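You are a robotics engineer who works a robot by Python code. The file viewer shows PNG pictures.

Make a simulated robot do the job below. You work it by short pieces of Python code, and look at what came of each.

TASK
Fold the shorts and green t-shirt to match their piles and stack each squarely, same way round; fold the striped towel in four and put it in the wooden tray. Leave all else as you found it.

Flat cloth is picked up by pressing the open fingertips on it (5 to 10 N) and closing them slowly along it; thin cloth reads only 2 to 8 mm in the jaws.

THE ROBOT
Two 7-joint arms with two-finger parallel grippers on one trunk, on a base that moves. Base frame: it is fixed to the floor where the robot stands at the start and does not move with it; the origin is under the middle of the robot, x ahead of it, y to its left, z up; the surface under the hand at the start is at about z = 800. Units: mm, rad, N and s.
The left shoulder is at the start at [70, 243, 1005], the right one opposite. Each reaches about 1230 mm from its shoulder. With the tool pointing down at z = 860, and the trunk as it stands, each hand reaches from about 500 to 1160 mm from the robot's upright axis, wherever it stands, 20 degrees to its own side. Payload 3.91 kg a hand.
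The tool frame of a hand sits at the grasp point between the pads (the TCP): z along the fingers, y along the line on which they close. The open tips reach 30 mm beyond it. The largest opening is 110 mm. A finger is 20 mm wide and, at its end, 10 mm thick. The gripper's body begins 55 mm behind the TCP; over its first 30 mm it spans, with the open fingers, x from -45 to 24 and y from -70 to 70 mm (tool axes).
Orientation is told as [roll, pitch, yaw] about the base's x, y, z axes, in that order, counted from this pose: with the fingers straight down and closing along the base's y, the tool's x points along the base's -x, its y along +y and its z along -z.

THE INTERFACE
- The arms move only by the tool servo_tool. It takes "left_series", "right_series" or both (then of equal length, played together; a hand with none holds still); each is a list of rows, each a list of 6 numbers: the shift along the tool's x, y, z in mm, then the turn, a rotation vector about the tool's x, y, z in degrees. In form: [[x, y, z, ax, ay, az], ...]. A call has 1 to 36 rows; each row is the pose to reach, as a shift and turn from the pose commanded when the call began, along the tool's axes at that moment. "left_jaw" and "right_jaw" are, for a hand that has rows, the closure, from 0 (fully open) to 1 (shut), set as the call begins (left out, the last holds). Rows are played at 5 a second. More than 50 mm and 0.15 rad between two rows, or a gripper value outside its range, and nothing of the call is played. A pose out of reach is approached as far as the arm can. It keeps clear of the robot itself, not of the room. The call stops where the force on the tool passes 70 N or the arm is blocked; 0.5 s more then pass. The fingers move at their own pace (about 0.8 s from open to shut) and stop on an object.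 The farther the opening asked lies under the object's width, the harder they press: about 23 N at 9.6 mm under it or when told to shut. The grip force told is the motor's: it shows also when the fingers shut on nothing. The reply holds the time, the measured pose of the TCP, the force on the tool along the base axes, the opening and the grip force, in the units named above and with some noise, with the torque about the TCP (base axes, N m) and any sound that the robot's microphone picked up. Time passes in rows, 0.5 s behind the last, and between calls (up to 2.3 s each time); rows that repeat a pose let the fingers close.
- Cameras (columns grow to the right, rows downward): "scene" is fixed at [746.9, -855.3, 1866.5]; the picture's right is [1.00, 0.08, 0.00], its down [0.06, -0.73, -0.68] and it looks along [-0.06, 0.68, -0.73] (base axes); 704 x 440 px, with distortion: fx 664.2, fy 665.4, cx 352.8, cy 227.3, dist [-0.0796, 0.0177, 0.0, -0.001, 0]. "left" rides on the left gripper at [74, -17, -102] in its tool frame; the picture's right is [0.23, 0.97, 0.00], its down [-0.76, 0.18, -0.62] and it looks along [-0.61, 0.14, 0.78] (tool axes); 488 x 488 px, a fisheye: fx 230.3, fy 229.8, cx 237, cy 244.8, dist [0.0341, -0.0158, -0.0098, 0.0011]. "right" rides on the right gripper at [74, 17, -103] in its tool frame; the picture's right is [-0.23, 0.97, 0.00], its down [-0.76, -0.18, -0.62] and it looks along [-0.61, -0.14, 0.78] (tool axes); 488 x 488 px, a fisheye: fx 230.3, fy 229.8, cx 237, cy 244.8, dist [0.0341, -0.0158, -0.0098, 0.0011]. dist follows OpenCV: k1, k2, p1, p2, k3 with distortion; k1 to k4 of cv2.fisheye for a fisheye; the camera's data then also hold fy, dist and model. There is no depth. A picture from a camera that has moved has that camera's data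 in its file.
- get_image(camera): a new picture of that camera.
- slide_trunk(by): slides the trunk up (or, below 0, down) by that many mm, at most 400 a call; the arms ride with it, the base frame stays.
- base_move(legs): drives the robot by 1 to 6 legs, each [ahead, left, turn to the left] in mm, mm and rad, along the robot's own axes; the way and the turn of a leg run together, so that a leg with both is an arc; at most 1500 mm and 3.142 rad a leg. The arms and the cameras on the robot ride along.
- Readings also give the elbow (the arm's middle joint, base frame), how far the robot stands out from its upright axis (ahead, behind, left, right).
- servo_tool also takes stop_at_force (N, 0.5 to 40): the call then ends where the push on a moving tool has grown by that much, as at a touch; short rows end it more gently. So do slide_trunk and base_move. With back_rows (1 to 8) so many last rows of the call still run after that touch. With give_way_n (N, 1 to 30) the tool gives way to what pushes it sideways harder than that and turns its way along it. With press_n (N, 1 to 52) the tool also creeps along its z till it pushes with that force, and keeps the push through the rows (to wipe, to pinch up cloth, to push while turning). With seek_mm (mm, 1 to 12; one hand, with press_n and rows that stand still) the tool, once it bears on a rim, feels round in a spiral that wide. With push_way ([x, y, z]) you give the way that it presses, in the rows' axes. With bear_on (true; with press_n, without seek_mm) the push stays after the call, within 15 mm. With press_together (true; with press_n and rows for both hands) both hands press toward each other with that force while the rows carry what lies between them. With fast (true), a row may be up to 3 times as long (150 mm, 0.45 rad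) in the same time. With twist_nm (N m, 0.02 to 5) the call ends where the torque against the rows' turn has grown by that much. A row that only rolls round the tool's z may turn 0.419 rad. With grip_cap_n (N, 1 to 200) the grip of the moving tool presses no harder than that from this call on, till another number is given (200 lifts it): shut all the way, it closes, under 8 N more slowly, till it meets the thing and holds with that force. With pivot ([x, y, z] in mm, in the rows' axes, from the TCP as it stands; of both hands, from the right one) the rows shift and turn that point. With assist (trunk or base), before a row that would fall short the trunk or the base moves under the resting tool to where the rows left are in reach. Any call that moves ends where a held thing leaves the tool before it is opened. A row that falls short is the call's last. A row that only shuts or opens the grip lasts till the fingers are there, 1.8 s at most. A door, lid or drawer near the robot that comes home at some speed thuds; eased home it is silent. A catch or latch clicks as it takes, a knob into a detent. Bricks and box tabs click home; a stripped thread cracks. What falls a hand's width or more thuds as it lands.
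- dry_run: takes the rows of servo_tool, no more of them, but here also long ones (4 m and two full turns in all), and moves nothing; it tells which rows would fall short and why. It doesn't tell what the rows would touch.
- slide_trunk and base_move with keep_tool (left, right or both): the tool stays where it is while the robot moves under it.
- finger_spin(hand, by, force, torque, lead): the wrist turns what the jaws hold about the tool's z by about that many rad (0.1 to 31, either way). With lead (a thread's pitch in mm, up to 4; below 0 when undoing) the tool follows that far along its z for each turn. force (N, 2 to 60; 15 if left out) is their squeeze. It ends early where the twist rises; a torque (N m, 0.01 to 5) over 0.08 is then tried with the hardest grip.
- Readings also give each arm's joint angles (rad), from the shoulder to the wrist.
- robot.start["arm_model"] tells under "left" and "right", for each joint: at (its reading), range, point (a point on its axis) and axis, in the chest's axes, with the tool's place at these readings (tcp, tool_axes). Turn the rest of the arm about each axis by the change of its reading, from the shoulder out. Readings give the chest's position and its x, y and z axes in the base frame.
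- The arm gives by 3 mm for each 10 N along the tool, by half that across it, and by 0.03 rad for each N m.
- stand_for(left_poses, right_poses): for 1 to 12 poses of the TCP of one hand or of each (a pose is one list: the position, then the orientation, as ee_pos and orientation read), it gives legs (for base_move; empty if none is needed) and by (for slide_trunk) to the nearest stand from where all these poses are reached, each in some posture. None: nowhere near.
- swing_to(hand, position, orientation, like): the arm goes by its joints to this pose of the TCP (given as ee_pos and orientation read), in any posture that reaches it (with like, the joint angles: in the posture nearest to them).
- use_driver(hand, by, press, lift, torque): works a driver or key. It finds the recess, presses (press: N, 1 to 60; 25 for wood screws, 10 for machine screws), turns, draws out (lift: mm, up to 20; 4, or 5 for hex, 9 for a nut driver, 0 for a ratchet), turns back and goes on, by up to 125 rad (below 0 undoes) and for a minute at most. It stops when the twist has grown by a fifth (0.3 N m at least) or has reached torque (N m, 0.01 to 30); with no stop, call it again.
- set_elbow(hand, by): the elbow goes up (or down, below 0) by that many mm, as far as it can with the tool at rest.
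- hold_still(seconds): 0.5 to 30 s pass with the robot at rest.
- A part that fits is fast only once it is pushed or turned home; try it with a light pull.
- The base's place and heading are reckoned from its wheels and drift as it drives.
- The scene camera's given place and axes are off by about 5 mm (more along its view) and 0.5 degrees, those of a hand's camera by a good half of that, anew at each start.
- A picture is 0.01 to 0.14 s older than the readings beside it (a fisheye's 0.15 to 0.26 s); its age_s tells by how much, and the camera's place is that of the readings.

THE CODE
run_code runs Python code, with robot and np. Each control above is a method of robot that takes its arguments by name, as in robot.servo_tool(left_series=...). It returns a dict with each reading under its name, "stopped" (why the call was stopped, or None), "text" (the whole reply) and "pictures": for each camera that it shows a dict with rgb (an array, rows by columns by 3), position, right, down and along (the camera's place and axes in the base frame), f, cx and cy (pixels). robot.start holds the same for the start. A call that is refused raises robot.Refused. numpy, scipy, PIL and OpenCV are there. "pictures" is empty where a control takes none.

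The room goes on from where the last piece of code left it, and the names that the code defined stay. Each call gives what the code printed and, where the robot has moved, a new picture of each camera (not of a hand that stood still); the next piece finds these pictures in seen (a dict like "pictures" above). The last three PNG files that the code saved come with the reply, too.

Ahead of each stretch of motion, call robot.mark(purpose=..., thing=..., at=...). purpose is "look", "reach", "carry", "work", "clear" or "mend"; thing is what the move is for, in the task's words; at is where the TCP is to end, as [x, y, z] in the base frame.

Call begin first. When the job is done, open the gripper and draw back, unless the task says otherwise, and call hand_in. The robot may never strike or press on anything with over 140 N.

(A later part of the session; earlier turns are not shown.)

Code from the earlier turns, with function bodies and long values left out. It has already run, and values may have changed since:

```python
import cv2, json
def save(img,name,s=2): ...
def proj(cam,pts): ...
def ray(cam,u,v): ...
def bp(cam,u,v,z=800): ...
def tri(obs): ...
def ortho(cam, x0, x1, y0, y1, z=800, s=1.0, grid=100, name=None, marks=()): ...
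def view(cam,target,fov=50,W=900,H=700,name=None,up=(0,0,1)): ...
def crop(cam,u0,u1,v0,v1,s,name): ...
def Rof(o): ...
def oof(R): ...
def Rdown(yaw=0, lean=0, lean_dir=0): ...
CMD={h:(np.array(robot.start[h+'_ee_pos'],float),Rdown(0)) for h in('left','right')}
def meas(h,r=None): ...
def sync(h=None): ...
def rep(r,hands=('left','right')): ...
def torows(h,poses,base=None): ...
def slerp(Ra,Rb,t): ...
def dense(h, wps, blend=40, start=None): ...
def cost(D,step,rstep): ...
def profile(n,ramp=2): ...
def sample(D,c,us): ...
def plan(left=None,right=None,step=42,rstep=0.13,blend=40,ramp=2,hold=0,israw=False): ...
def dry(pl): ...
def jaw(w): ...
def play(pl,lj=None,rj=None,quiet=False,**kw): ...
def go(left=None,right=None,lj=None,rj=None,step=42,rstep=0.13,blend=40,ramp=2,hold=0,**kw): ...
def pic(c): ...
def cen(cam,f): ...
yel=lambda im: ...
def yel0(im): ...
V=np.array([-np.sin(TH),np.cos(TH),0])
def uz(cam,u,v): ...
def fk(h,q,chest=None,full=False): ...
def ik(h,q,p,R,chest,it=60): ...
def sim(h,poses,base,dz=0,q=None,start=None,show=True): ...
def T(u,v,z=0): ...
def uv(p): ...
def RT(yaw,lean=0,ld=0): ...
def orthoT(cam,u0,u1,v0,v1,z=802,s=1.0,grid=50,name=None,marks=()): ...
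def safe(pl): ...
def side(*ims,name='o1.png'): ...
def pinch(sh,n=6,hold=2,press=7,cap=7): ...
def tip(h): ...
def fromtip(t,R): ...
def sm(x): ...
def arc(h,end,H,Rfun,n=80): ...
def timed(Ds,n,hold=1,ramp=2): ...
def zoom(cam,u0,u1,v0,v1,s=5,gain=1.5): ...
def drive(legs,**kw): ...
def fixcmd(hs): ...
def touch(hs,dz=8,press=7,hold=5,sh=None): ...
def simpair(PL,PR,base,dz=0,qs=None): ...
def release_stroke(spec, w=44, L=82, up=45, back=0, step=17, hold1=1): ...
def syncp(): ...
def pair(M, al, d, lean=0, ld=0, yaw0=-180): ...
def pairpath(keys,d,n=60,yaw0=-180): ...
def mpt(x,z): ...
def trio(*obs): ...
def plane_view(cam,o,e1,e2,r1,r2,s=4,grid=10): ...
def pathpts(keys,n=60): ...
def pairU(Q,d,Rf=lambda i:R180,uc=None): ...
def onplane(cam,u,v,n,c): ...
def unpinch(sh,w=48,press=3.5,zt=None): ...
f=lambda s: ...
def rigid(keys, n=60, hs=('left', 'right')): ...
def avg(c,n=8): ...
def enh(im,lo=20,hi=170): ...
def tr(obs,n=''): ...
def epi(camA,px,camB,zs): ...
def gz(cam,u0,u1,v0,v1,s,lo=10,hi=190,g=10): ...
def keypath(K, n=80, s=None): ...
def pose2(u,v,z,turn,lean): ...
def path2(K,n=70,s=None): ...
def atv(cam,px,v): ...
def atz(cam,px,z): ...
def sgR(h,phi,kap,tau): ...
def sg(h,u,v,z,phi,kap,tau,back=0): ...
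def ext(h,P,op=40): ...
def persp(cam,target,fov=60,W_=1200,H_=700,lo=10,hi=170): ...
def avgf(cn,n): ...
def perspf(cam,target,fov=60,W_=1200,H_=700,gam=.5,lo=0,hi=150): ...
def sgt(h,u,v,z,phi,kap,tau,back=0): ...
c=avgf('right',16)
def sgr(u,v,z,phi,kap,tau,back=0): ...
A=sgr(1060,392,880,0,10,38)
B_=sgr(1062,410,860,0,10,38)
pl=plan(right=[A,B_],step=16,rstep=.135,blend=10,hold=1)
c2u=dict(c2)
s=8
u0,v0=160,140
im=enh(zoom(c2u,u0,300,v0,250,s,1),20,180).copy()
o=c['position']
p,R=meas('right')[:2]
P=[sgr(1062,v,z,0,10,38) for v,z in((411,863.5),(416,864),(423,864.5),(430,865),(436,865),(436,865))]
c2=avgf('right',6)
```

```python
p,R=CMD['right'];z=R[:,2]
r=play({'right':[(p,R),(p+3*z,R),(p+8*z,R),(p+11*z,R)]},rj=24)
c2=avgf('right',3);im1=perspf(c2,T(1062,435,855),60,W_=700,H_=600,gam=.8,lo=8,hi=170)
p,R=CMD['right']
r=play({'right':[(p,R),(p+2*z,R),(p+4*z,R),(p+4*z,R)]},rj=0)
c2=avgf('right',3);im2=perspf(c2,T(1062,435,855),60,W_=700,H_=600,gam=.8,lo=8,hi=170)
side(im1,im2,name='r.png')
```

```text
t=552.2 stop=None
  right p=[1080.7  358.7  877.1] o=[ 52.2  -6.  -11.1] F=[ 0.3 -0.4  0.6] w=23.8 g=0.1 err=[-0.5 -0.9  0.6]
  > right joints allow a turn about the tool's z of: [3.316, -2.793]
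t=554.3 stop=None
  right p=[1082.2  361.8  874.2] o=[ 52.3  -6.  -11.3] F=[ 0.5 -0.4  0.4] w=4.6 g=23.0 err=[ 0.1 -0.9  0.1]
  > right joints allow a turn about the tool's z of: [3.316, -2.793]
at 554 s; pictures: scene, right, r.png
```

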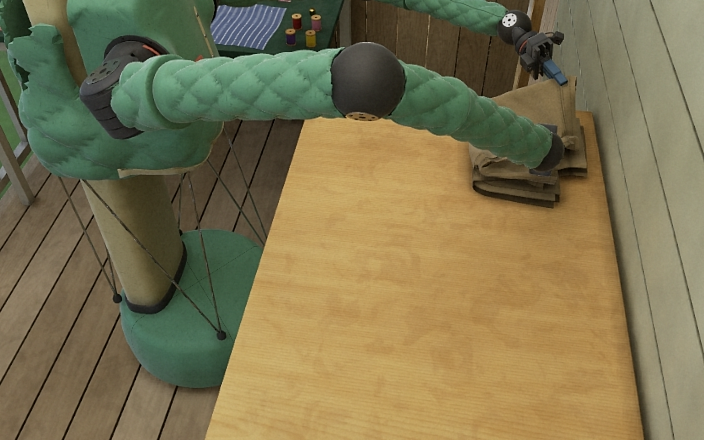

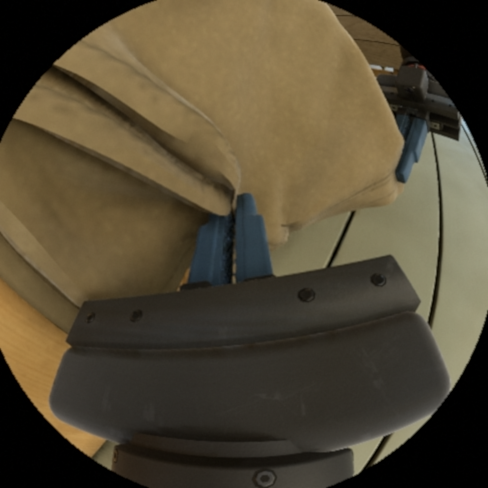

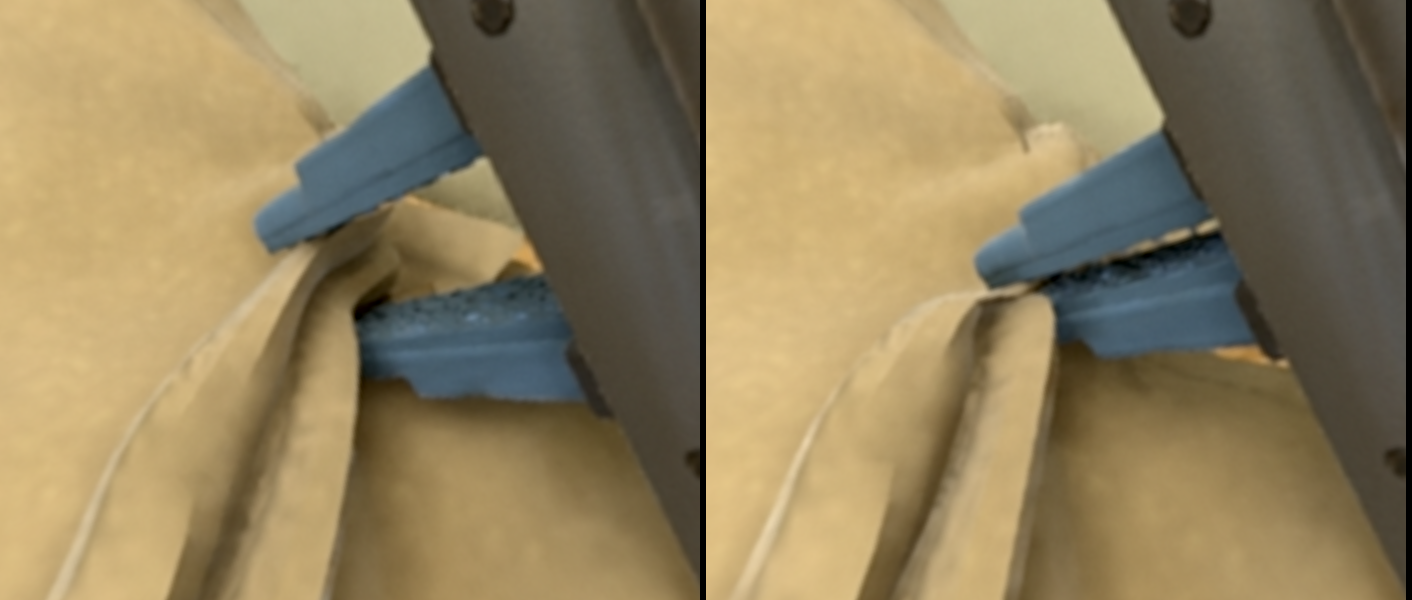

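```python
print(uv(tip('right')),tip('right')[2])
R1=sgr(1062,436,890,8,10,32);R2=sgr(1052,430,928,20,10,24)
pl=plan(right=[R1,R2],step=15,rstep=.09,blend=15,hold=2);safe(pl)
robot.mark(purpose='mend',thing='shorts',at=[float(x) for x in R2[0]])
r=play(pl)
b=avgf('left',6);c2=avgf('right',4);a=avg('scene',6)
side(perspf(b,T(1080,520,880),80,gam=.7,lo=3,hi=130),name='l.png');side(gz(a,455,600,65,215,7,lo=10,hi=170),name='s.png')
```

```text
[1064.60472267  447.64058649] 855.9053770880254
t=556.2 stop=None
  right p=[1064.5  340.9  937.2] o=[ 69.7 -23.8 -13.5] F=[ 0.2  0.9 -0.4] w=4.6 g=23.2 err=[ 0.  -1.4 -0.3]
  > right joints allow a turn about the tool's z of: [4.189, -2.269]
at 557 s; pictures: scene, right, l.png, s.png
```

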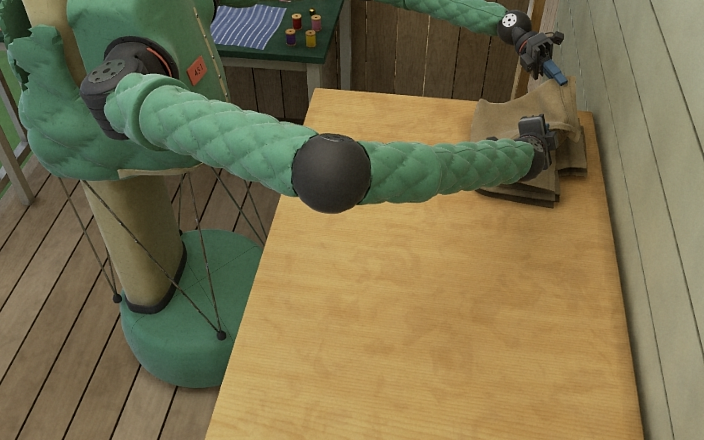

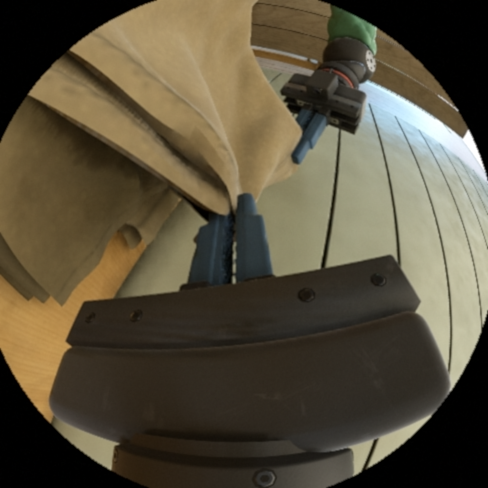

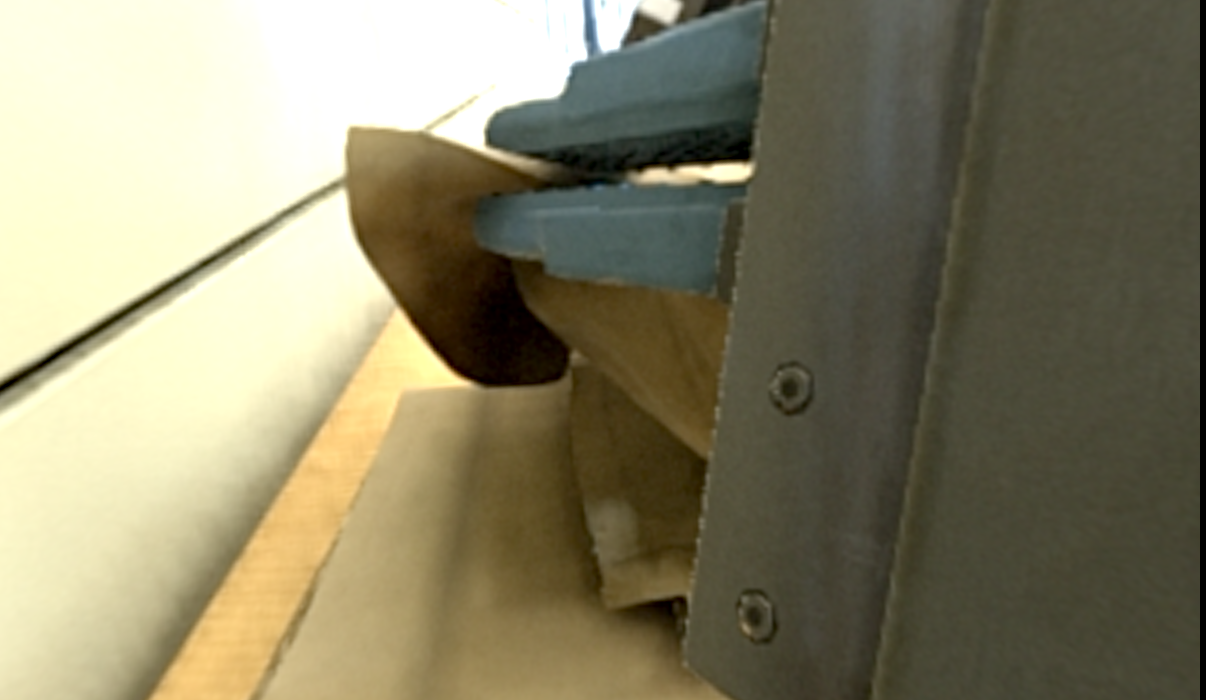

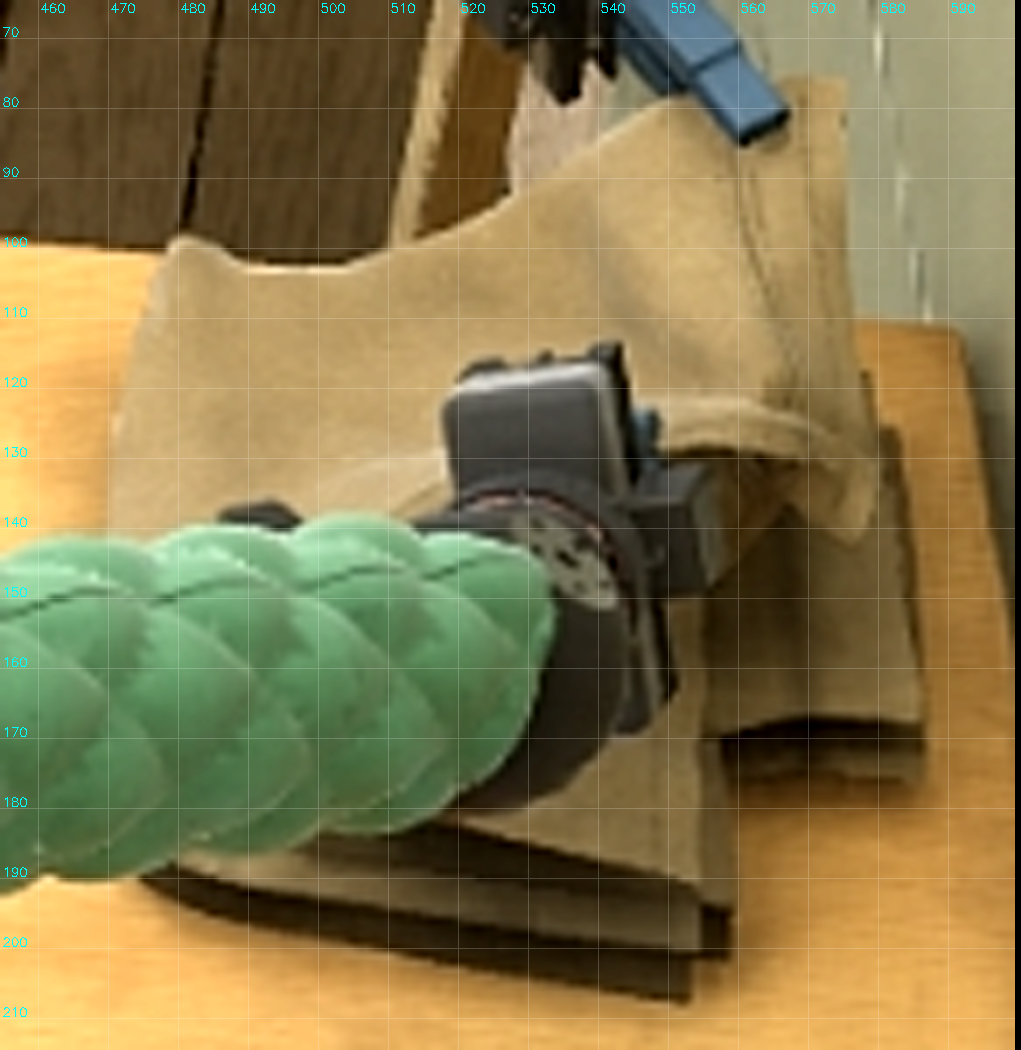

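```python
a=avg('scene',20);b=avgf('left',20);c2=avgf('right',20)
side(gz(a,535,595,110,175,14,lo=5,hi=150),name='s.png')
bu=dict(b);bu['rgb']=b['rgb'].astype(np.uint8);cu=dict(c2);cu['rgb']=c2['rgb'].astype(np.uint8)
side(gz(bu,140,270,140,260,8,lo=0,hi=90),name='l.png');side(gz(cu,140,270,160,280,8,lo=5,hi=130),name='r.png')
```

```text
at 557 s; pictures: s.png, l.png, r.png
```

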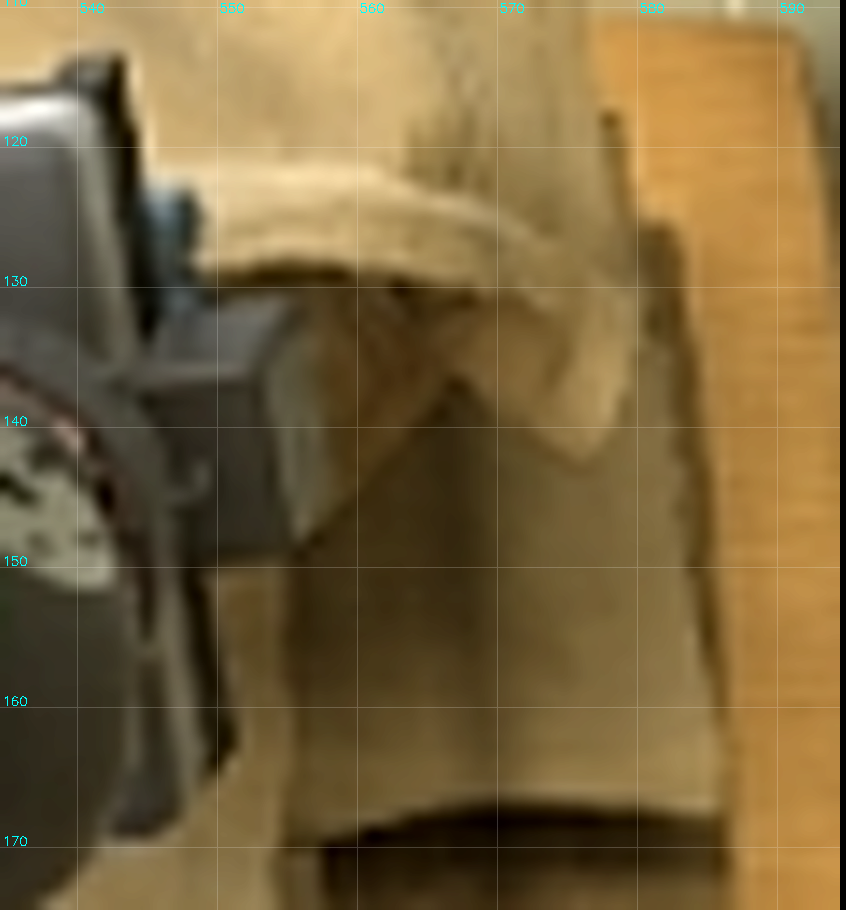

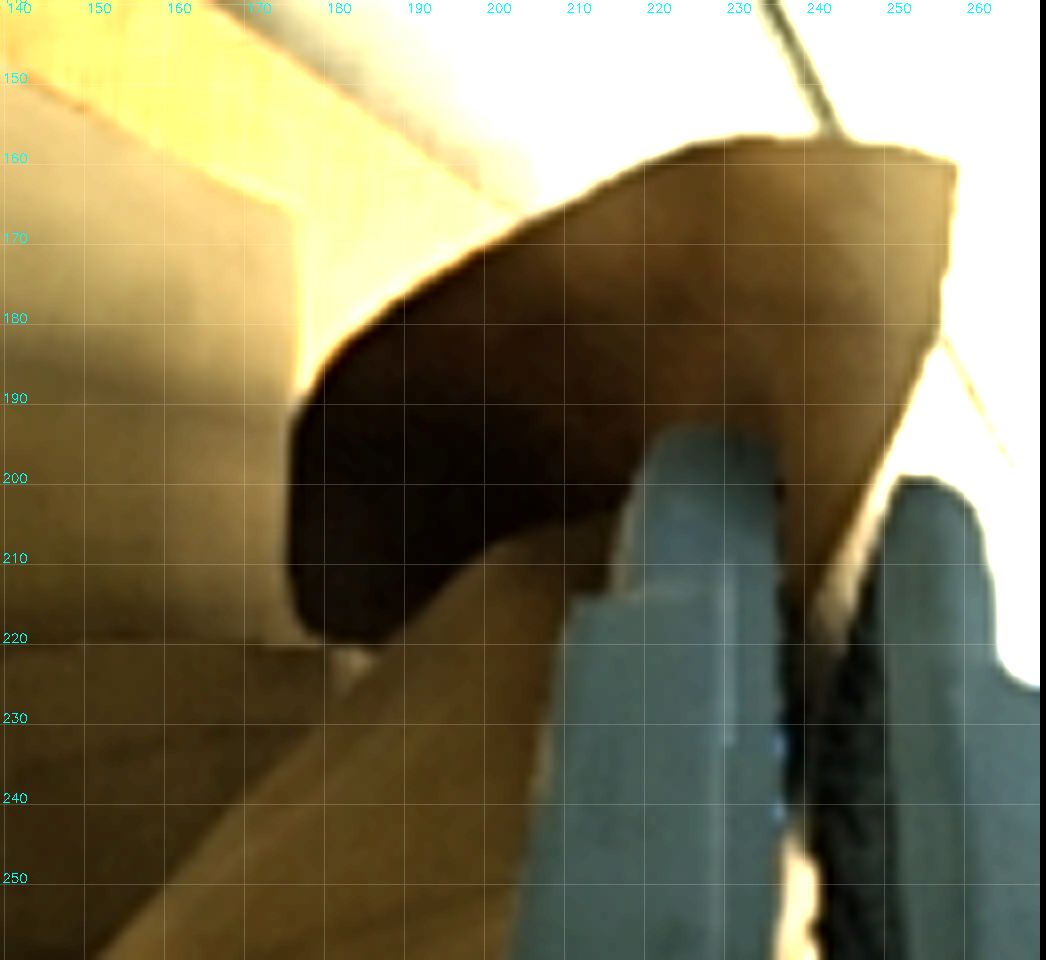

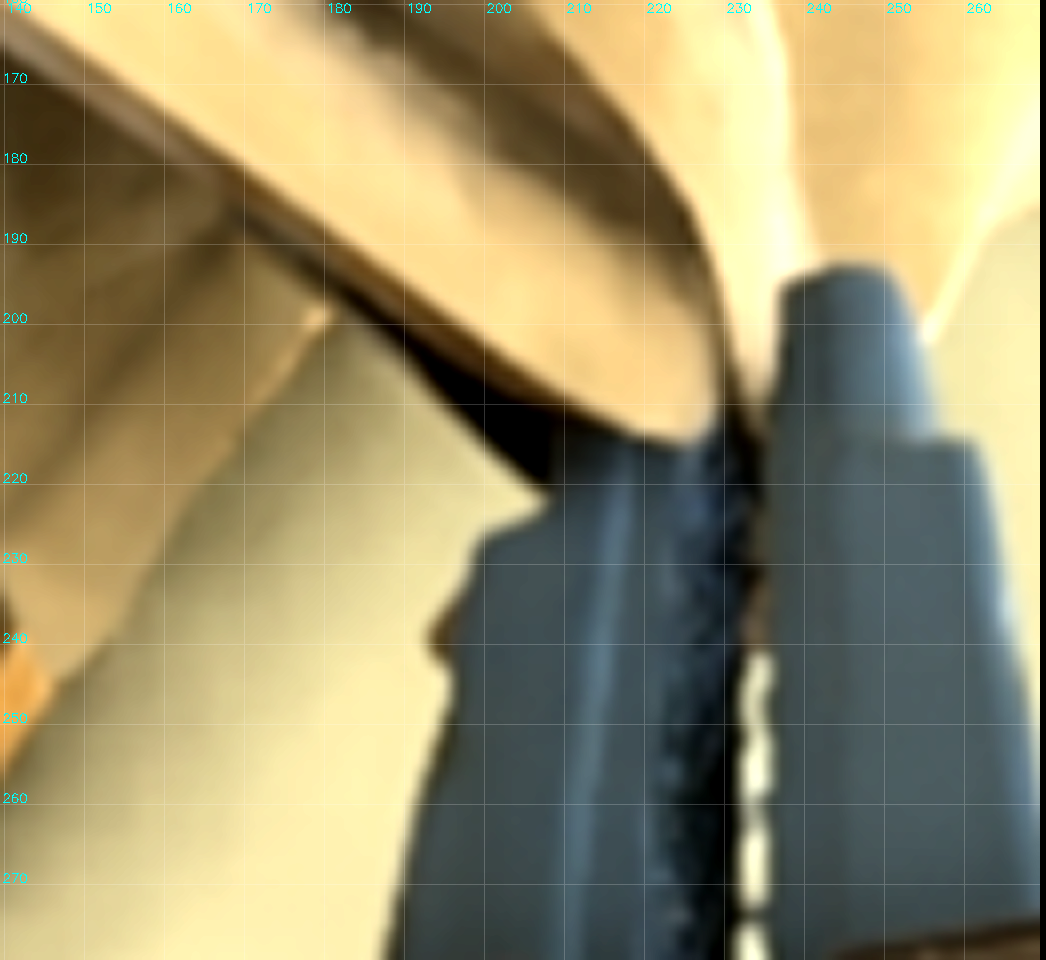

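```python
tr([(b,178,218),(c2,168,187)],'corner?');tr([(b,186,220),(c2,168,187)],'corner2?');tr([(b,175,195),(c2,168,187)],'corner3?')
for px in[(175,195),(176,216),(186,220),(200,170),(230,157),(258,160)]:
    print('L',px,[atv(b,px,v).tolist() for v in(440,470,500,540,580,610)])
for px in[(207,222),(185,200),(168,187)]:
    print('R',px,[atz(c2,px,z).tolist() for z in(910,890,870,850,840)])
for px in[(567,136),(556,148),(576,142),(580,131)]:
    print('S',px,[atz(a,px,z).tolist() for z in(910,890,870,850,840)])
side(perspf(b,T(1085,480,865),36,gam=.55,lo=0,hi=80),name='l.png');side(perspf(c2,T(1075,460,870),50,gam=.6,lo=3,hi=120),name='r.png')
```

```text
corner? [1094.  465.] 845.0 [0.2 0.2]
corner2? [1090.  459.] 851.0 [3.1 3.1]
corner3? [1116.  478.] 838.0 [8.3 8.3]
L (175, 195) [[1127, 440, 826], [1123, 470, 841], [1119, 500, 856], [1113, 540, 876], [1107, 580, 896], [1103, 610, 911]]
L (176, 216) [[1098, 440, 830], [1096, 470, 844], [1095, 500, 859], [1093, 540, 878], [1091, 580, 898], [1090, 610, 912]]
L (186, 220) [[1093, 440, 846], [1092, 470, 859], [1091, 500, 871], [1090, 540, 889], [1089, 580, 906], [1088, 610, 919]]
L (200, 170) [[1163, 440, 861], [1155, 470, 873], [1147, 500, 884], [1136, 540, 899], [1126, 580, 914], [1118, 610, 926]]
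L (230, 157) [[1181, 440, 903], [1171, 470, 910], [1161, 500, 917], [1148, 540, 926], [1135, 580, 936], [1125, 610, 943]]
L (258, 160) [[1177, 440, 940], [1167, 470, 944], [1158, 500, 947], [1145, 540, 951], [1133, 580, 956], [1124, 610, 959]]
R (207, 222) [[1065, 420, 910], [1121, 461, 890], [1176, 501, 870], [1232, 542, 850], [1259, 562, 840]]
R (185, 200) [[1021, 396, 910], [1057, 426, 890], [1093, 455, 870], [1129, 485, 850], [1147, 500, 840]]
R (168, 187) [[1003, 384, 910], [1031, 409, 890], [1059, 434, 870], [1087, 459, 850], [1101, 471, 840]]
S (567, 136) [[1116, 430, 910], [1123, 456, 890], [1130, 482, 870], [1136, 507, 850], [1140, 520, 840]]
S (556, 148) [[1088, 382, 910], [1094, 407, 890], [1100, 432, 870], [1106, 457, 850], [1109, 470, 840]]
S (576, 142) [[1135, 411, 910], [1142, 436, 890], [1149, 462, 870], [1156, 487, 850], [1160, 500, 840]]
S (580, 131) [[1148, 453, 910], [1155, 479, 890], [1163, 506, 870], [1170, 532, 850], [1174, 545, 840]]
at 557 s; pictures: l.png, r.png
```

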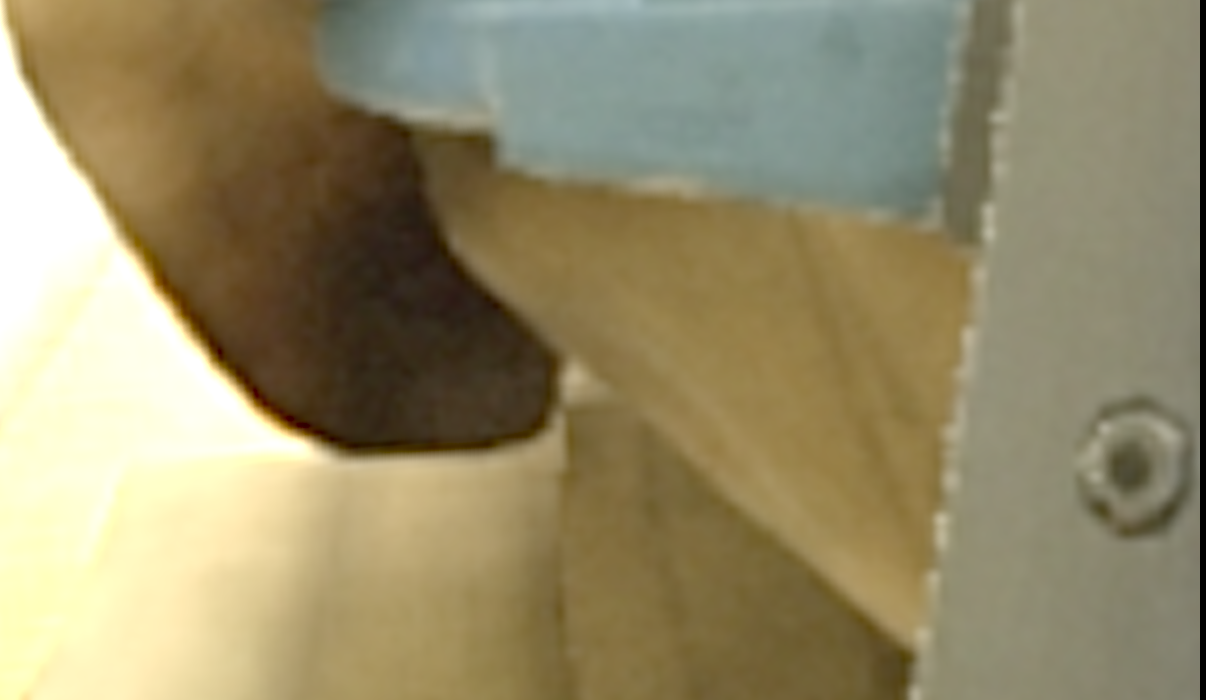

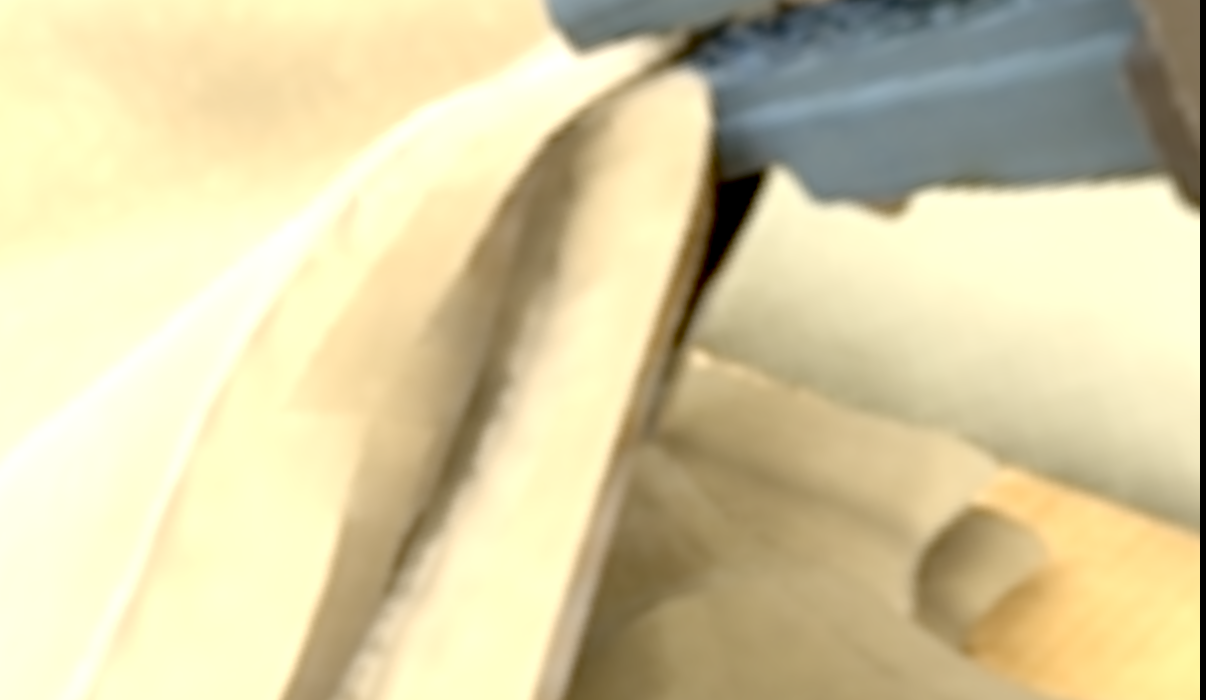

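```python
R3=sgr(1036,416,952,32,10,22);L3=sgt('left',1090,594,964,16,32,18)
pl=plan(left=[L3],right=[R3],step=14,rstep=.09,hold=2);safe(pl)
robot.mark(purpose='mend',thing='shorts',at=[float(x) for x in R3[0]])
r=play(pl)
b=avgf('left',8);c2=avgf('right',6);a=avg('scene',8)
side(perspf(b,T(1090,520,890),70,gam=.7,lo=3,hi=130),name='l.png');side(gz(a,455,600,55,215,7,lo=10,hi=170),name='s.png')
```

```text
t=558.1 stop=None
  left p=[1106.4  554.4  966.4] o=[  83.5   23.1 -150.2] F=[ 0.6 -0.7 -0.7] w=5.5 g=23.1 err=[ 0.  -1.  -0.8]
  right p=[1046.2  328.4  958.4] o=[ 74.4 -35.2 -15. ] F=[ 0.2  1.6 -1. ] w=4.6 g=22.8 err=[-0.2 -0.5 -0.2]
  > left joints allow a turn about the tool's z of: [0.175, -6.283]
  > right joints allow a turn about the tool's z of: [4.538, -2.094]
at 559 s; pictures: scene, right, left, l.png, s.png
```

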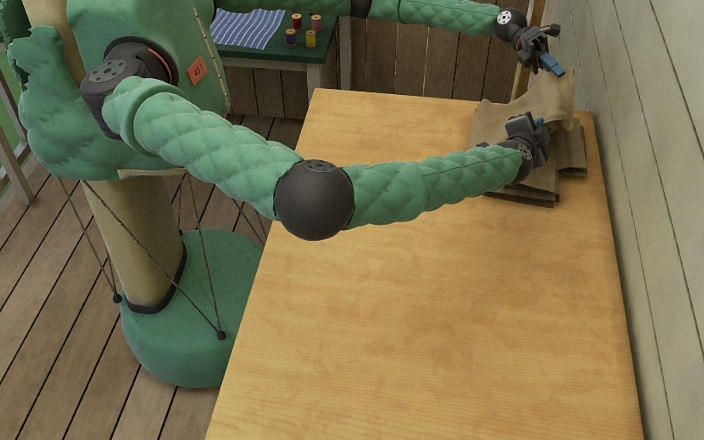

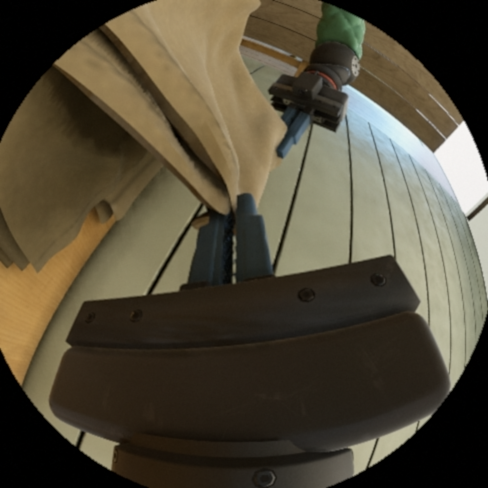

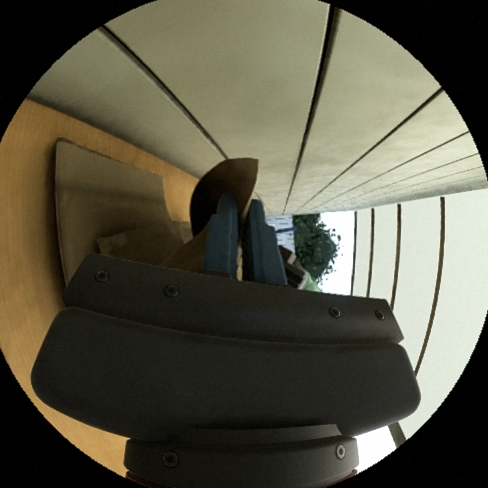

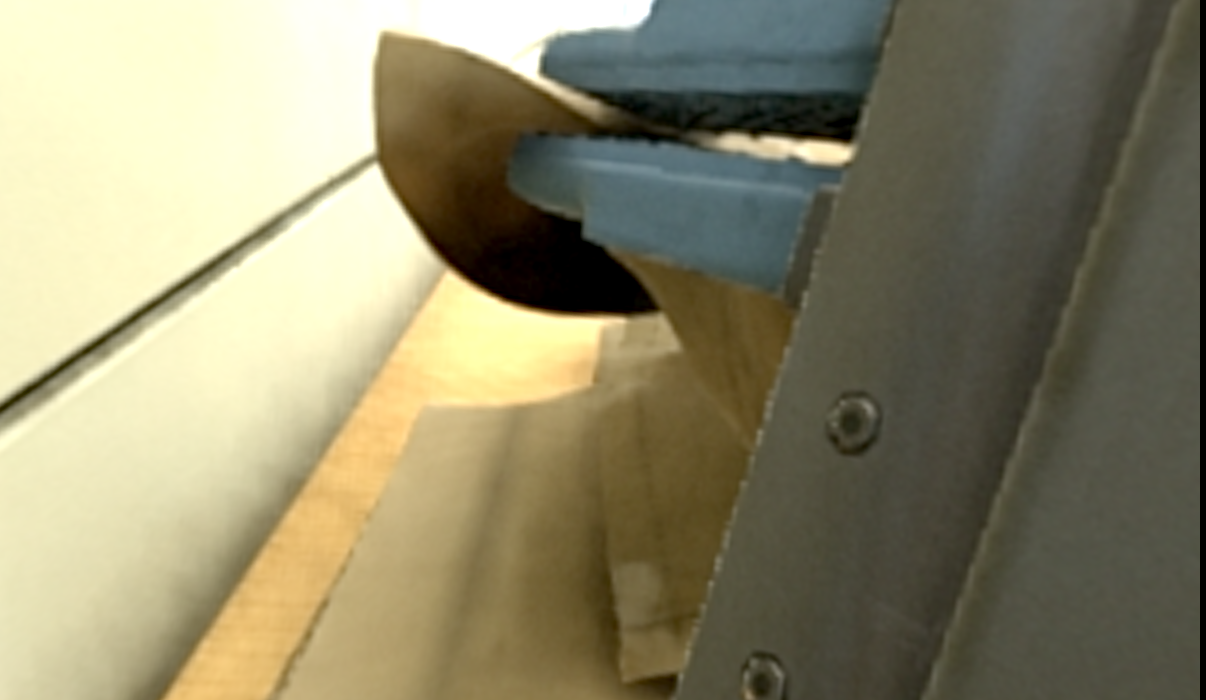

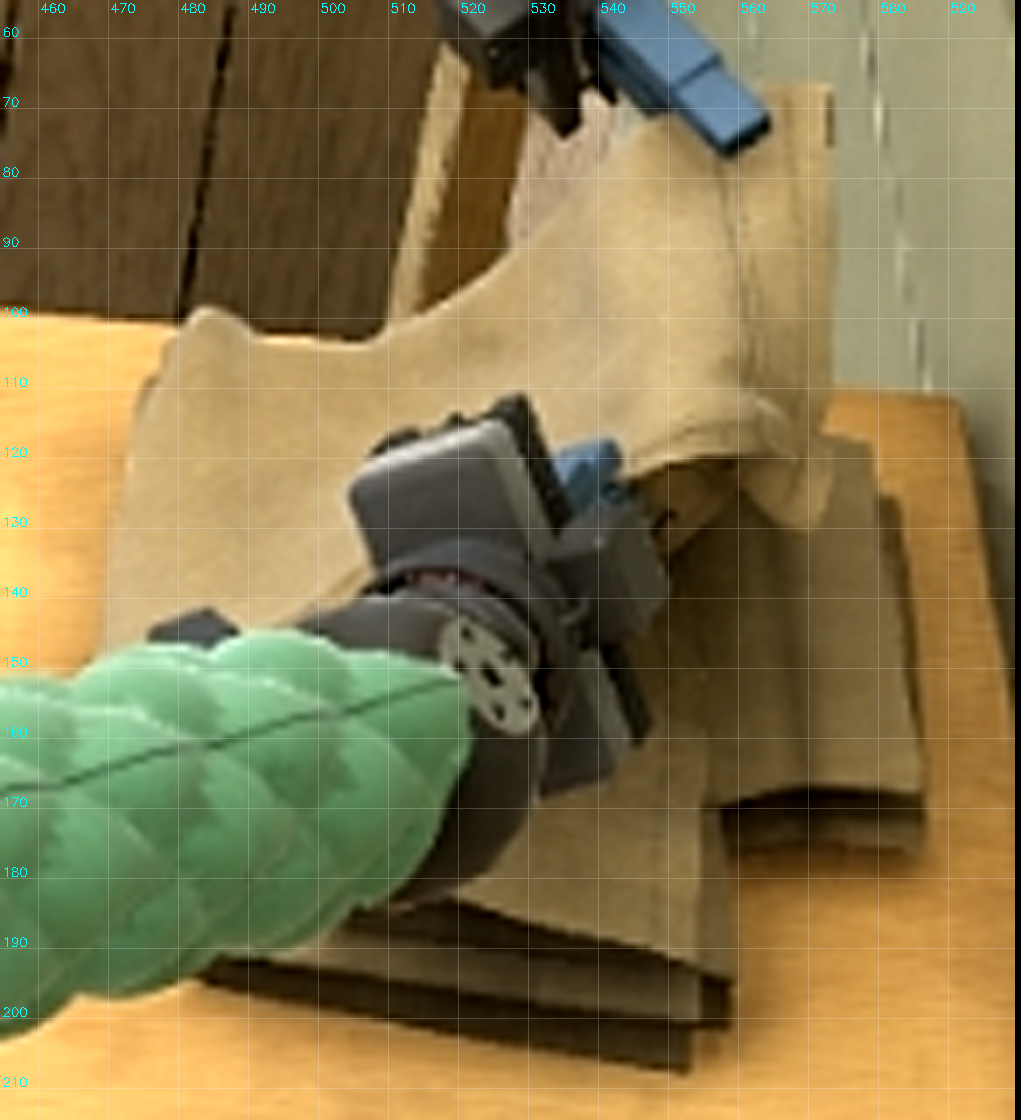

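```python
R4=sgr(1058,420,942,30,10,24);R5=sgr(1068,424,918,28,10,28)
L4=sgt('left',1108,596,950,14,32,20);L5=sgt('left',1120,598,925,10,32,24)
pl=plan(left=[L4,L5],right=[R4,R5],step=14,rstep=.09,blend=15,hold=1);safe(pl)
robot.mark(purpose='mend',thing='shorts',at=[float(x) for x in R5[0]])
r=play(pl)
b=avgf('left',8);c2=avgf('right',6);a=avg('scene',8)
side(perspf(b,T(1100,500,870),60,gam=.6,lo=1,hi=110),name='l.png');side(gz(a,455,600,55,215,7,lo=10,hi=170),name='s.png')
side(perspf(c2,T(1085,460,870),60,gam=.7,lo=3,hi=140),name='r.png')
```

```text
t=560.5 stop=None
  left p=[1136.6  555.7  932.8] o=[  74.4   21.1 -152.2] F=[ 0.4 -0.5 -0.4] w=5.5 g=22.9 err=[ 0.1 -1.   0.4]
  right p=[1077.8  335.8  928. ] o=[ 67.4 -32.4 -13.9] F=[-0.3  1.  -0.3] w=4.6 g=23.6 err=[-0.2 -0.6  0.2]
  > left joints allow a turn about the tool's z of: [0.349, -6.283]
  > right joints allow a turn about the tool's z of: [4.363, -2.094]
at 562 s; pictures: scene, right, left, l.png, s.png, r.png
```

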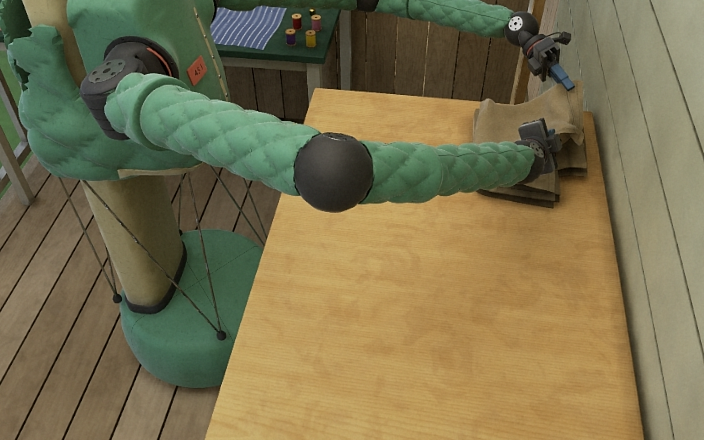

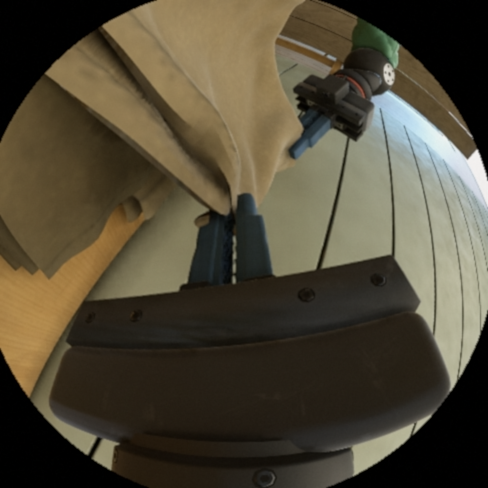

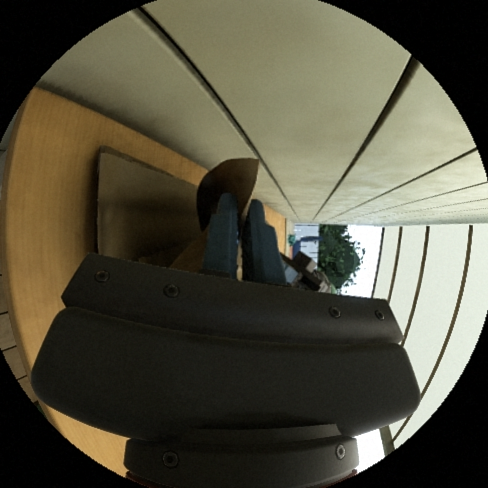

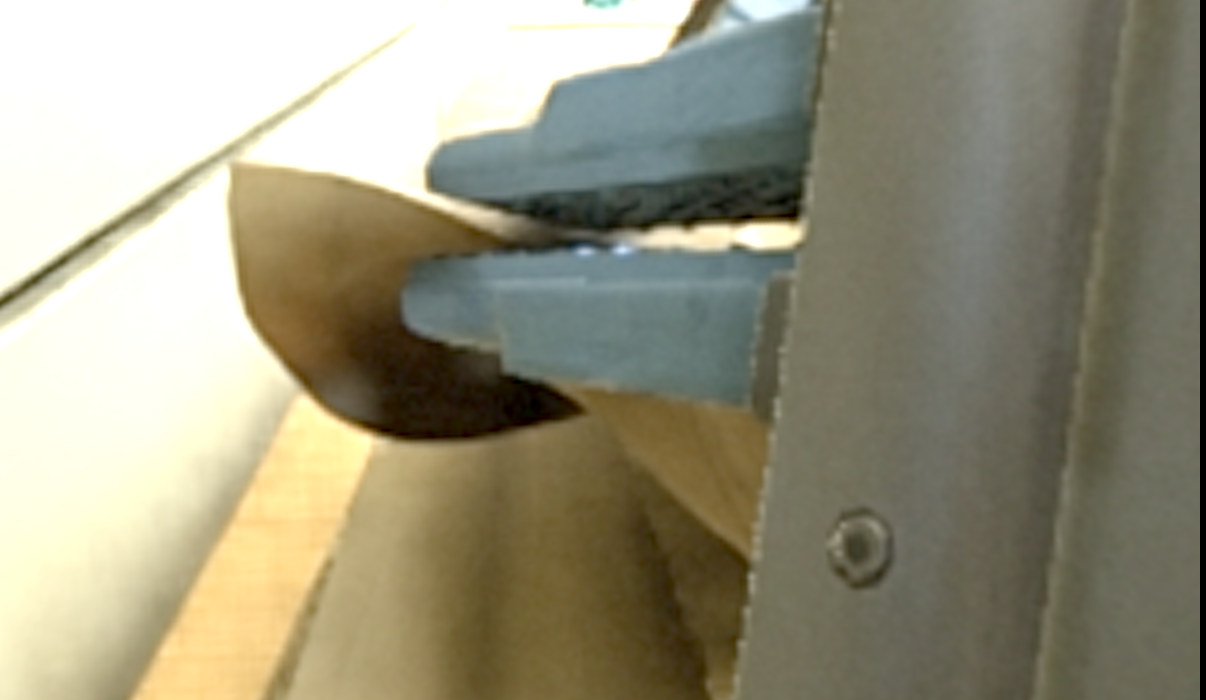

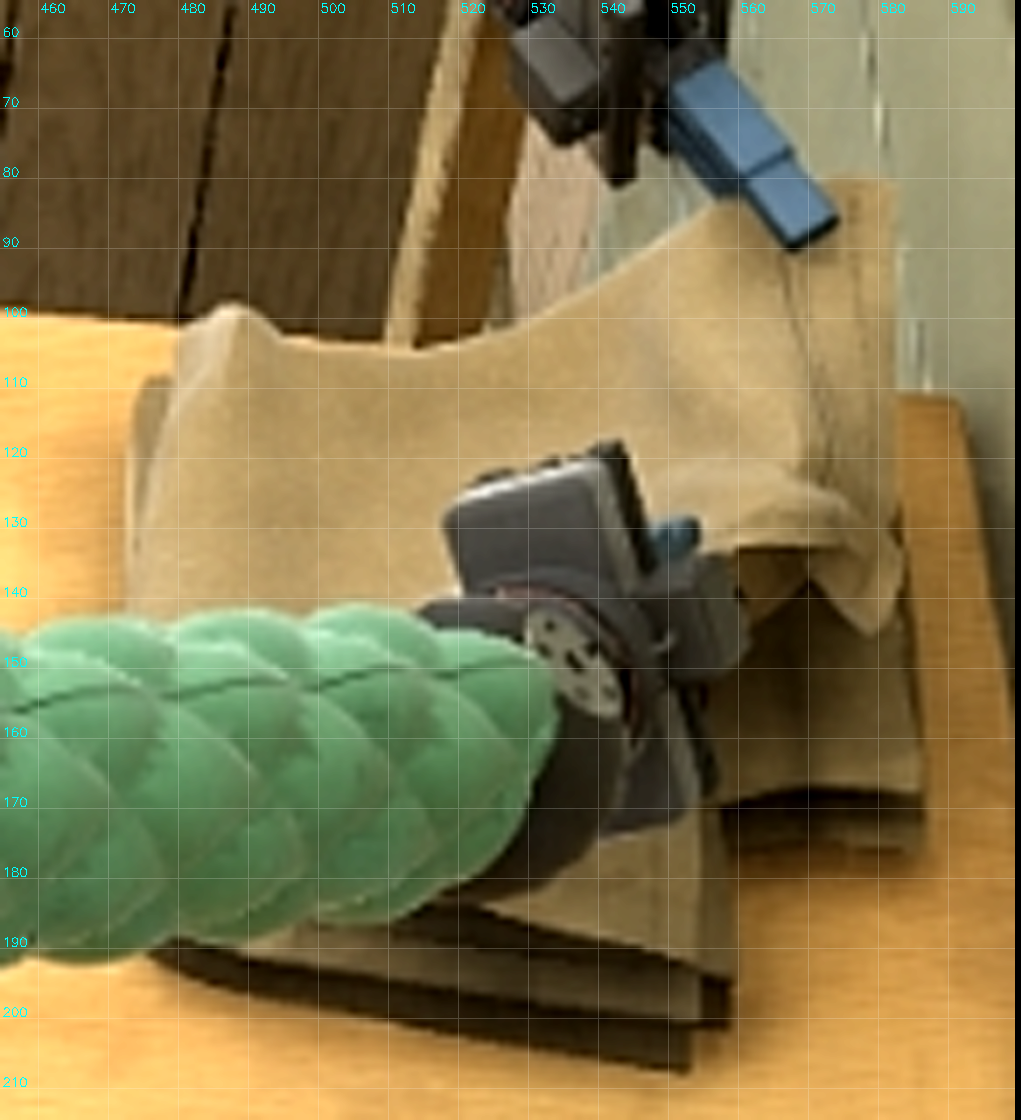

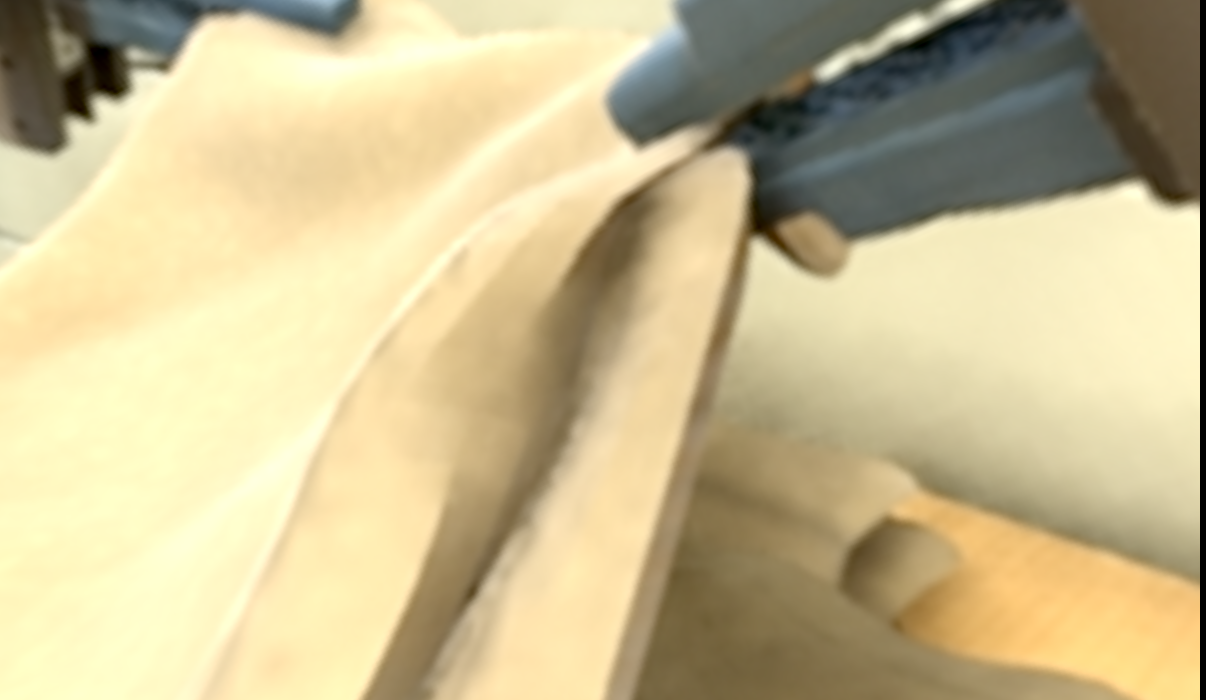

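```python
a=avg('scene',20);b=avgf('left',20);bu=dict(b);bu['rgb']=b['rgb'].astype(np.uint8)
# scene offset from the left finger tip
p,R=meas('left')[:2]
for xx in(-10,10):
    for s_ in (1,-1):
        q=p+30*R[:,2]+xx*R[:,0]+s_*12*R[:,1];print(xx,s_,q[2].round(),proj(a,q).round(1))
side(gz(a,545,595,75,160,12,lo=5,hi=150),name='s.png')
side(gz(bu,170,270,145,250,10,lo=0,hi=80),name='l.png')
```

```text
-10 1 932.0 [561.1  87.9]
-10 -1 911.0 [560.4  93. ]
10 1 940.0 [568.   83.7]
10 -1 918.0 [567.3  88.9]
at 562 s; pictures: s.png, l.png
```

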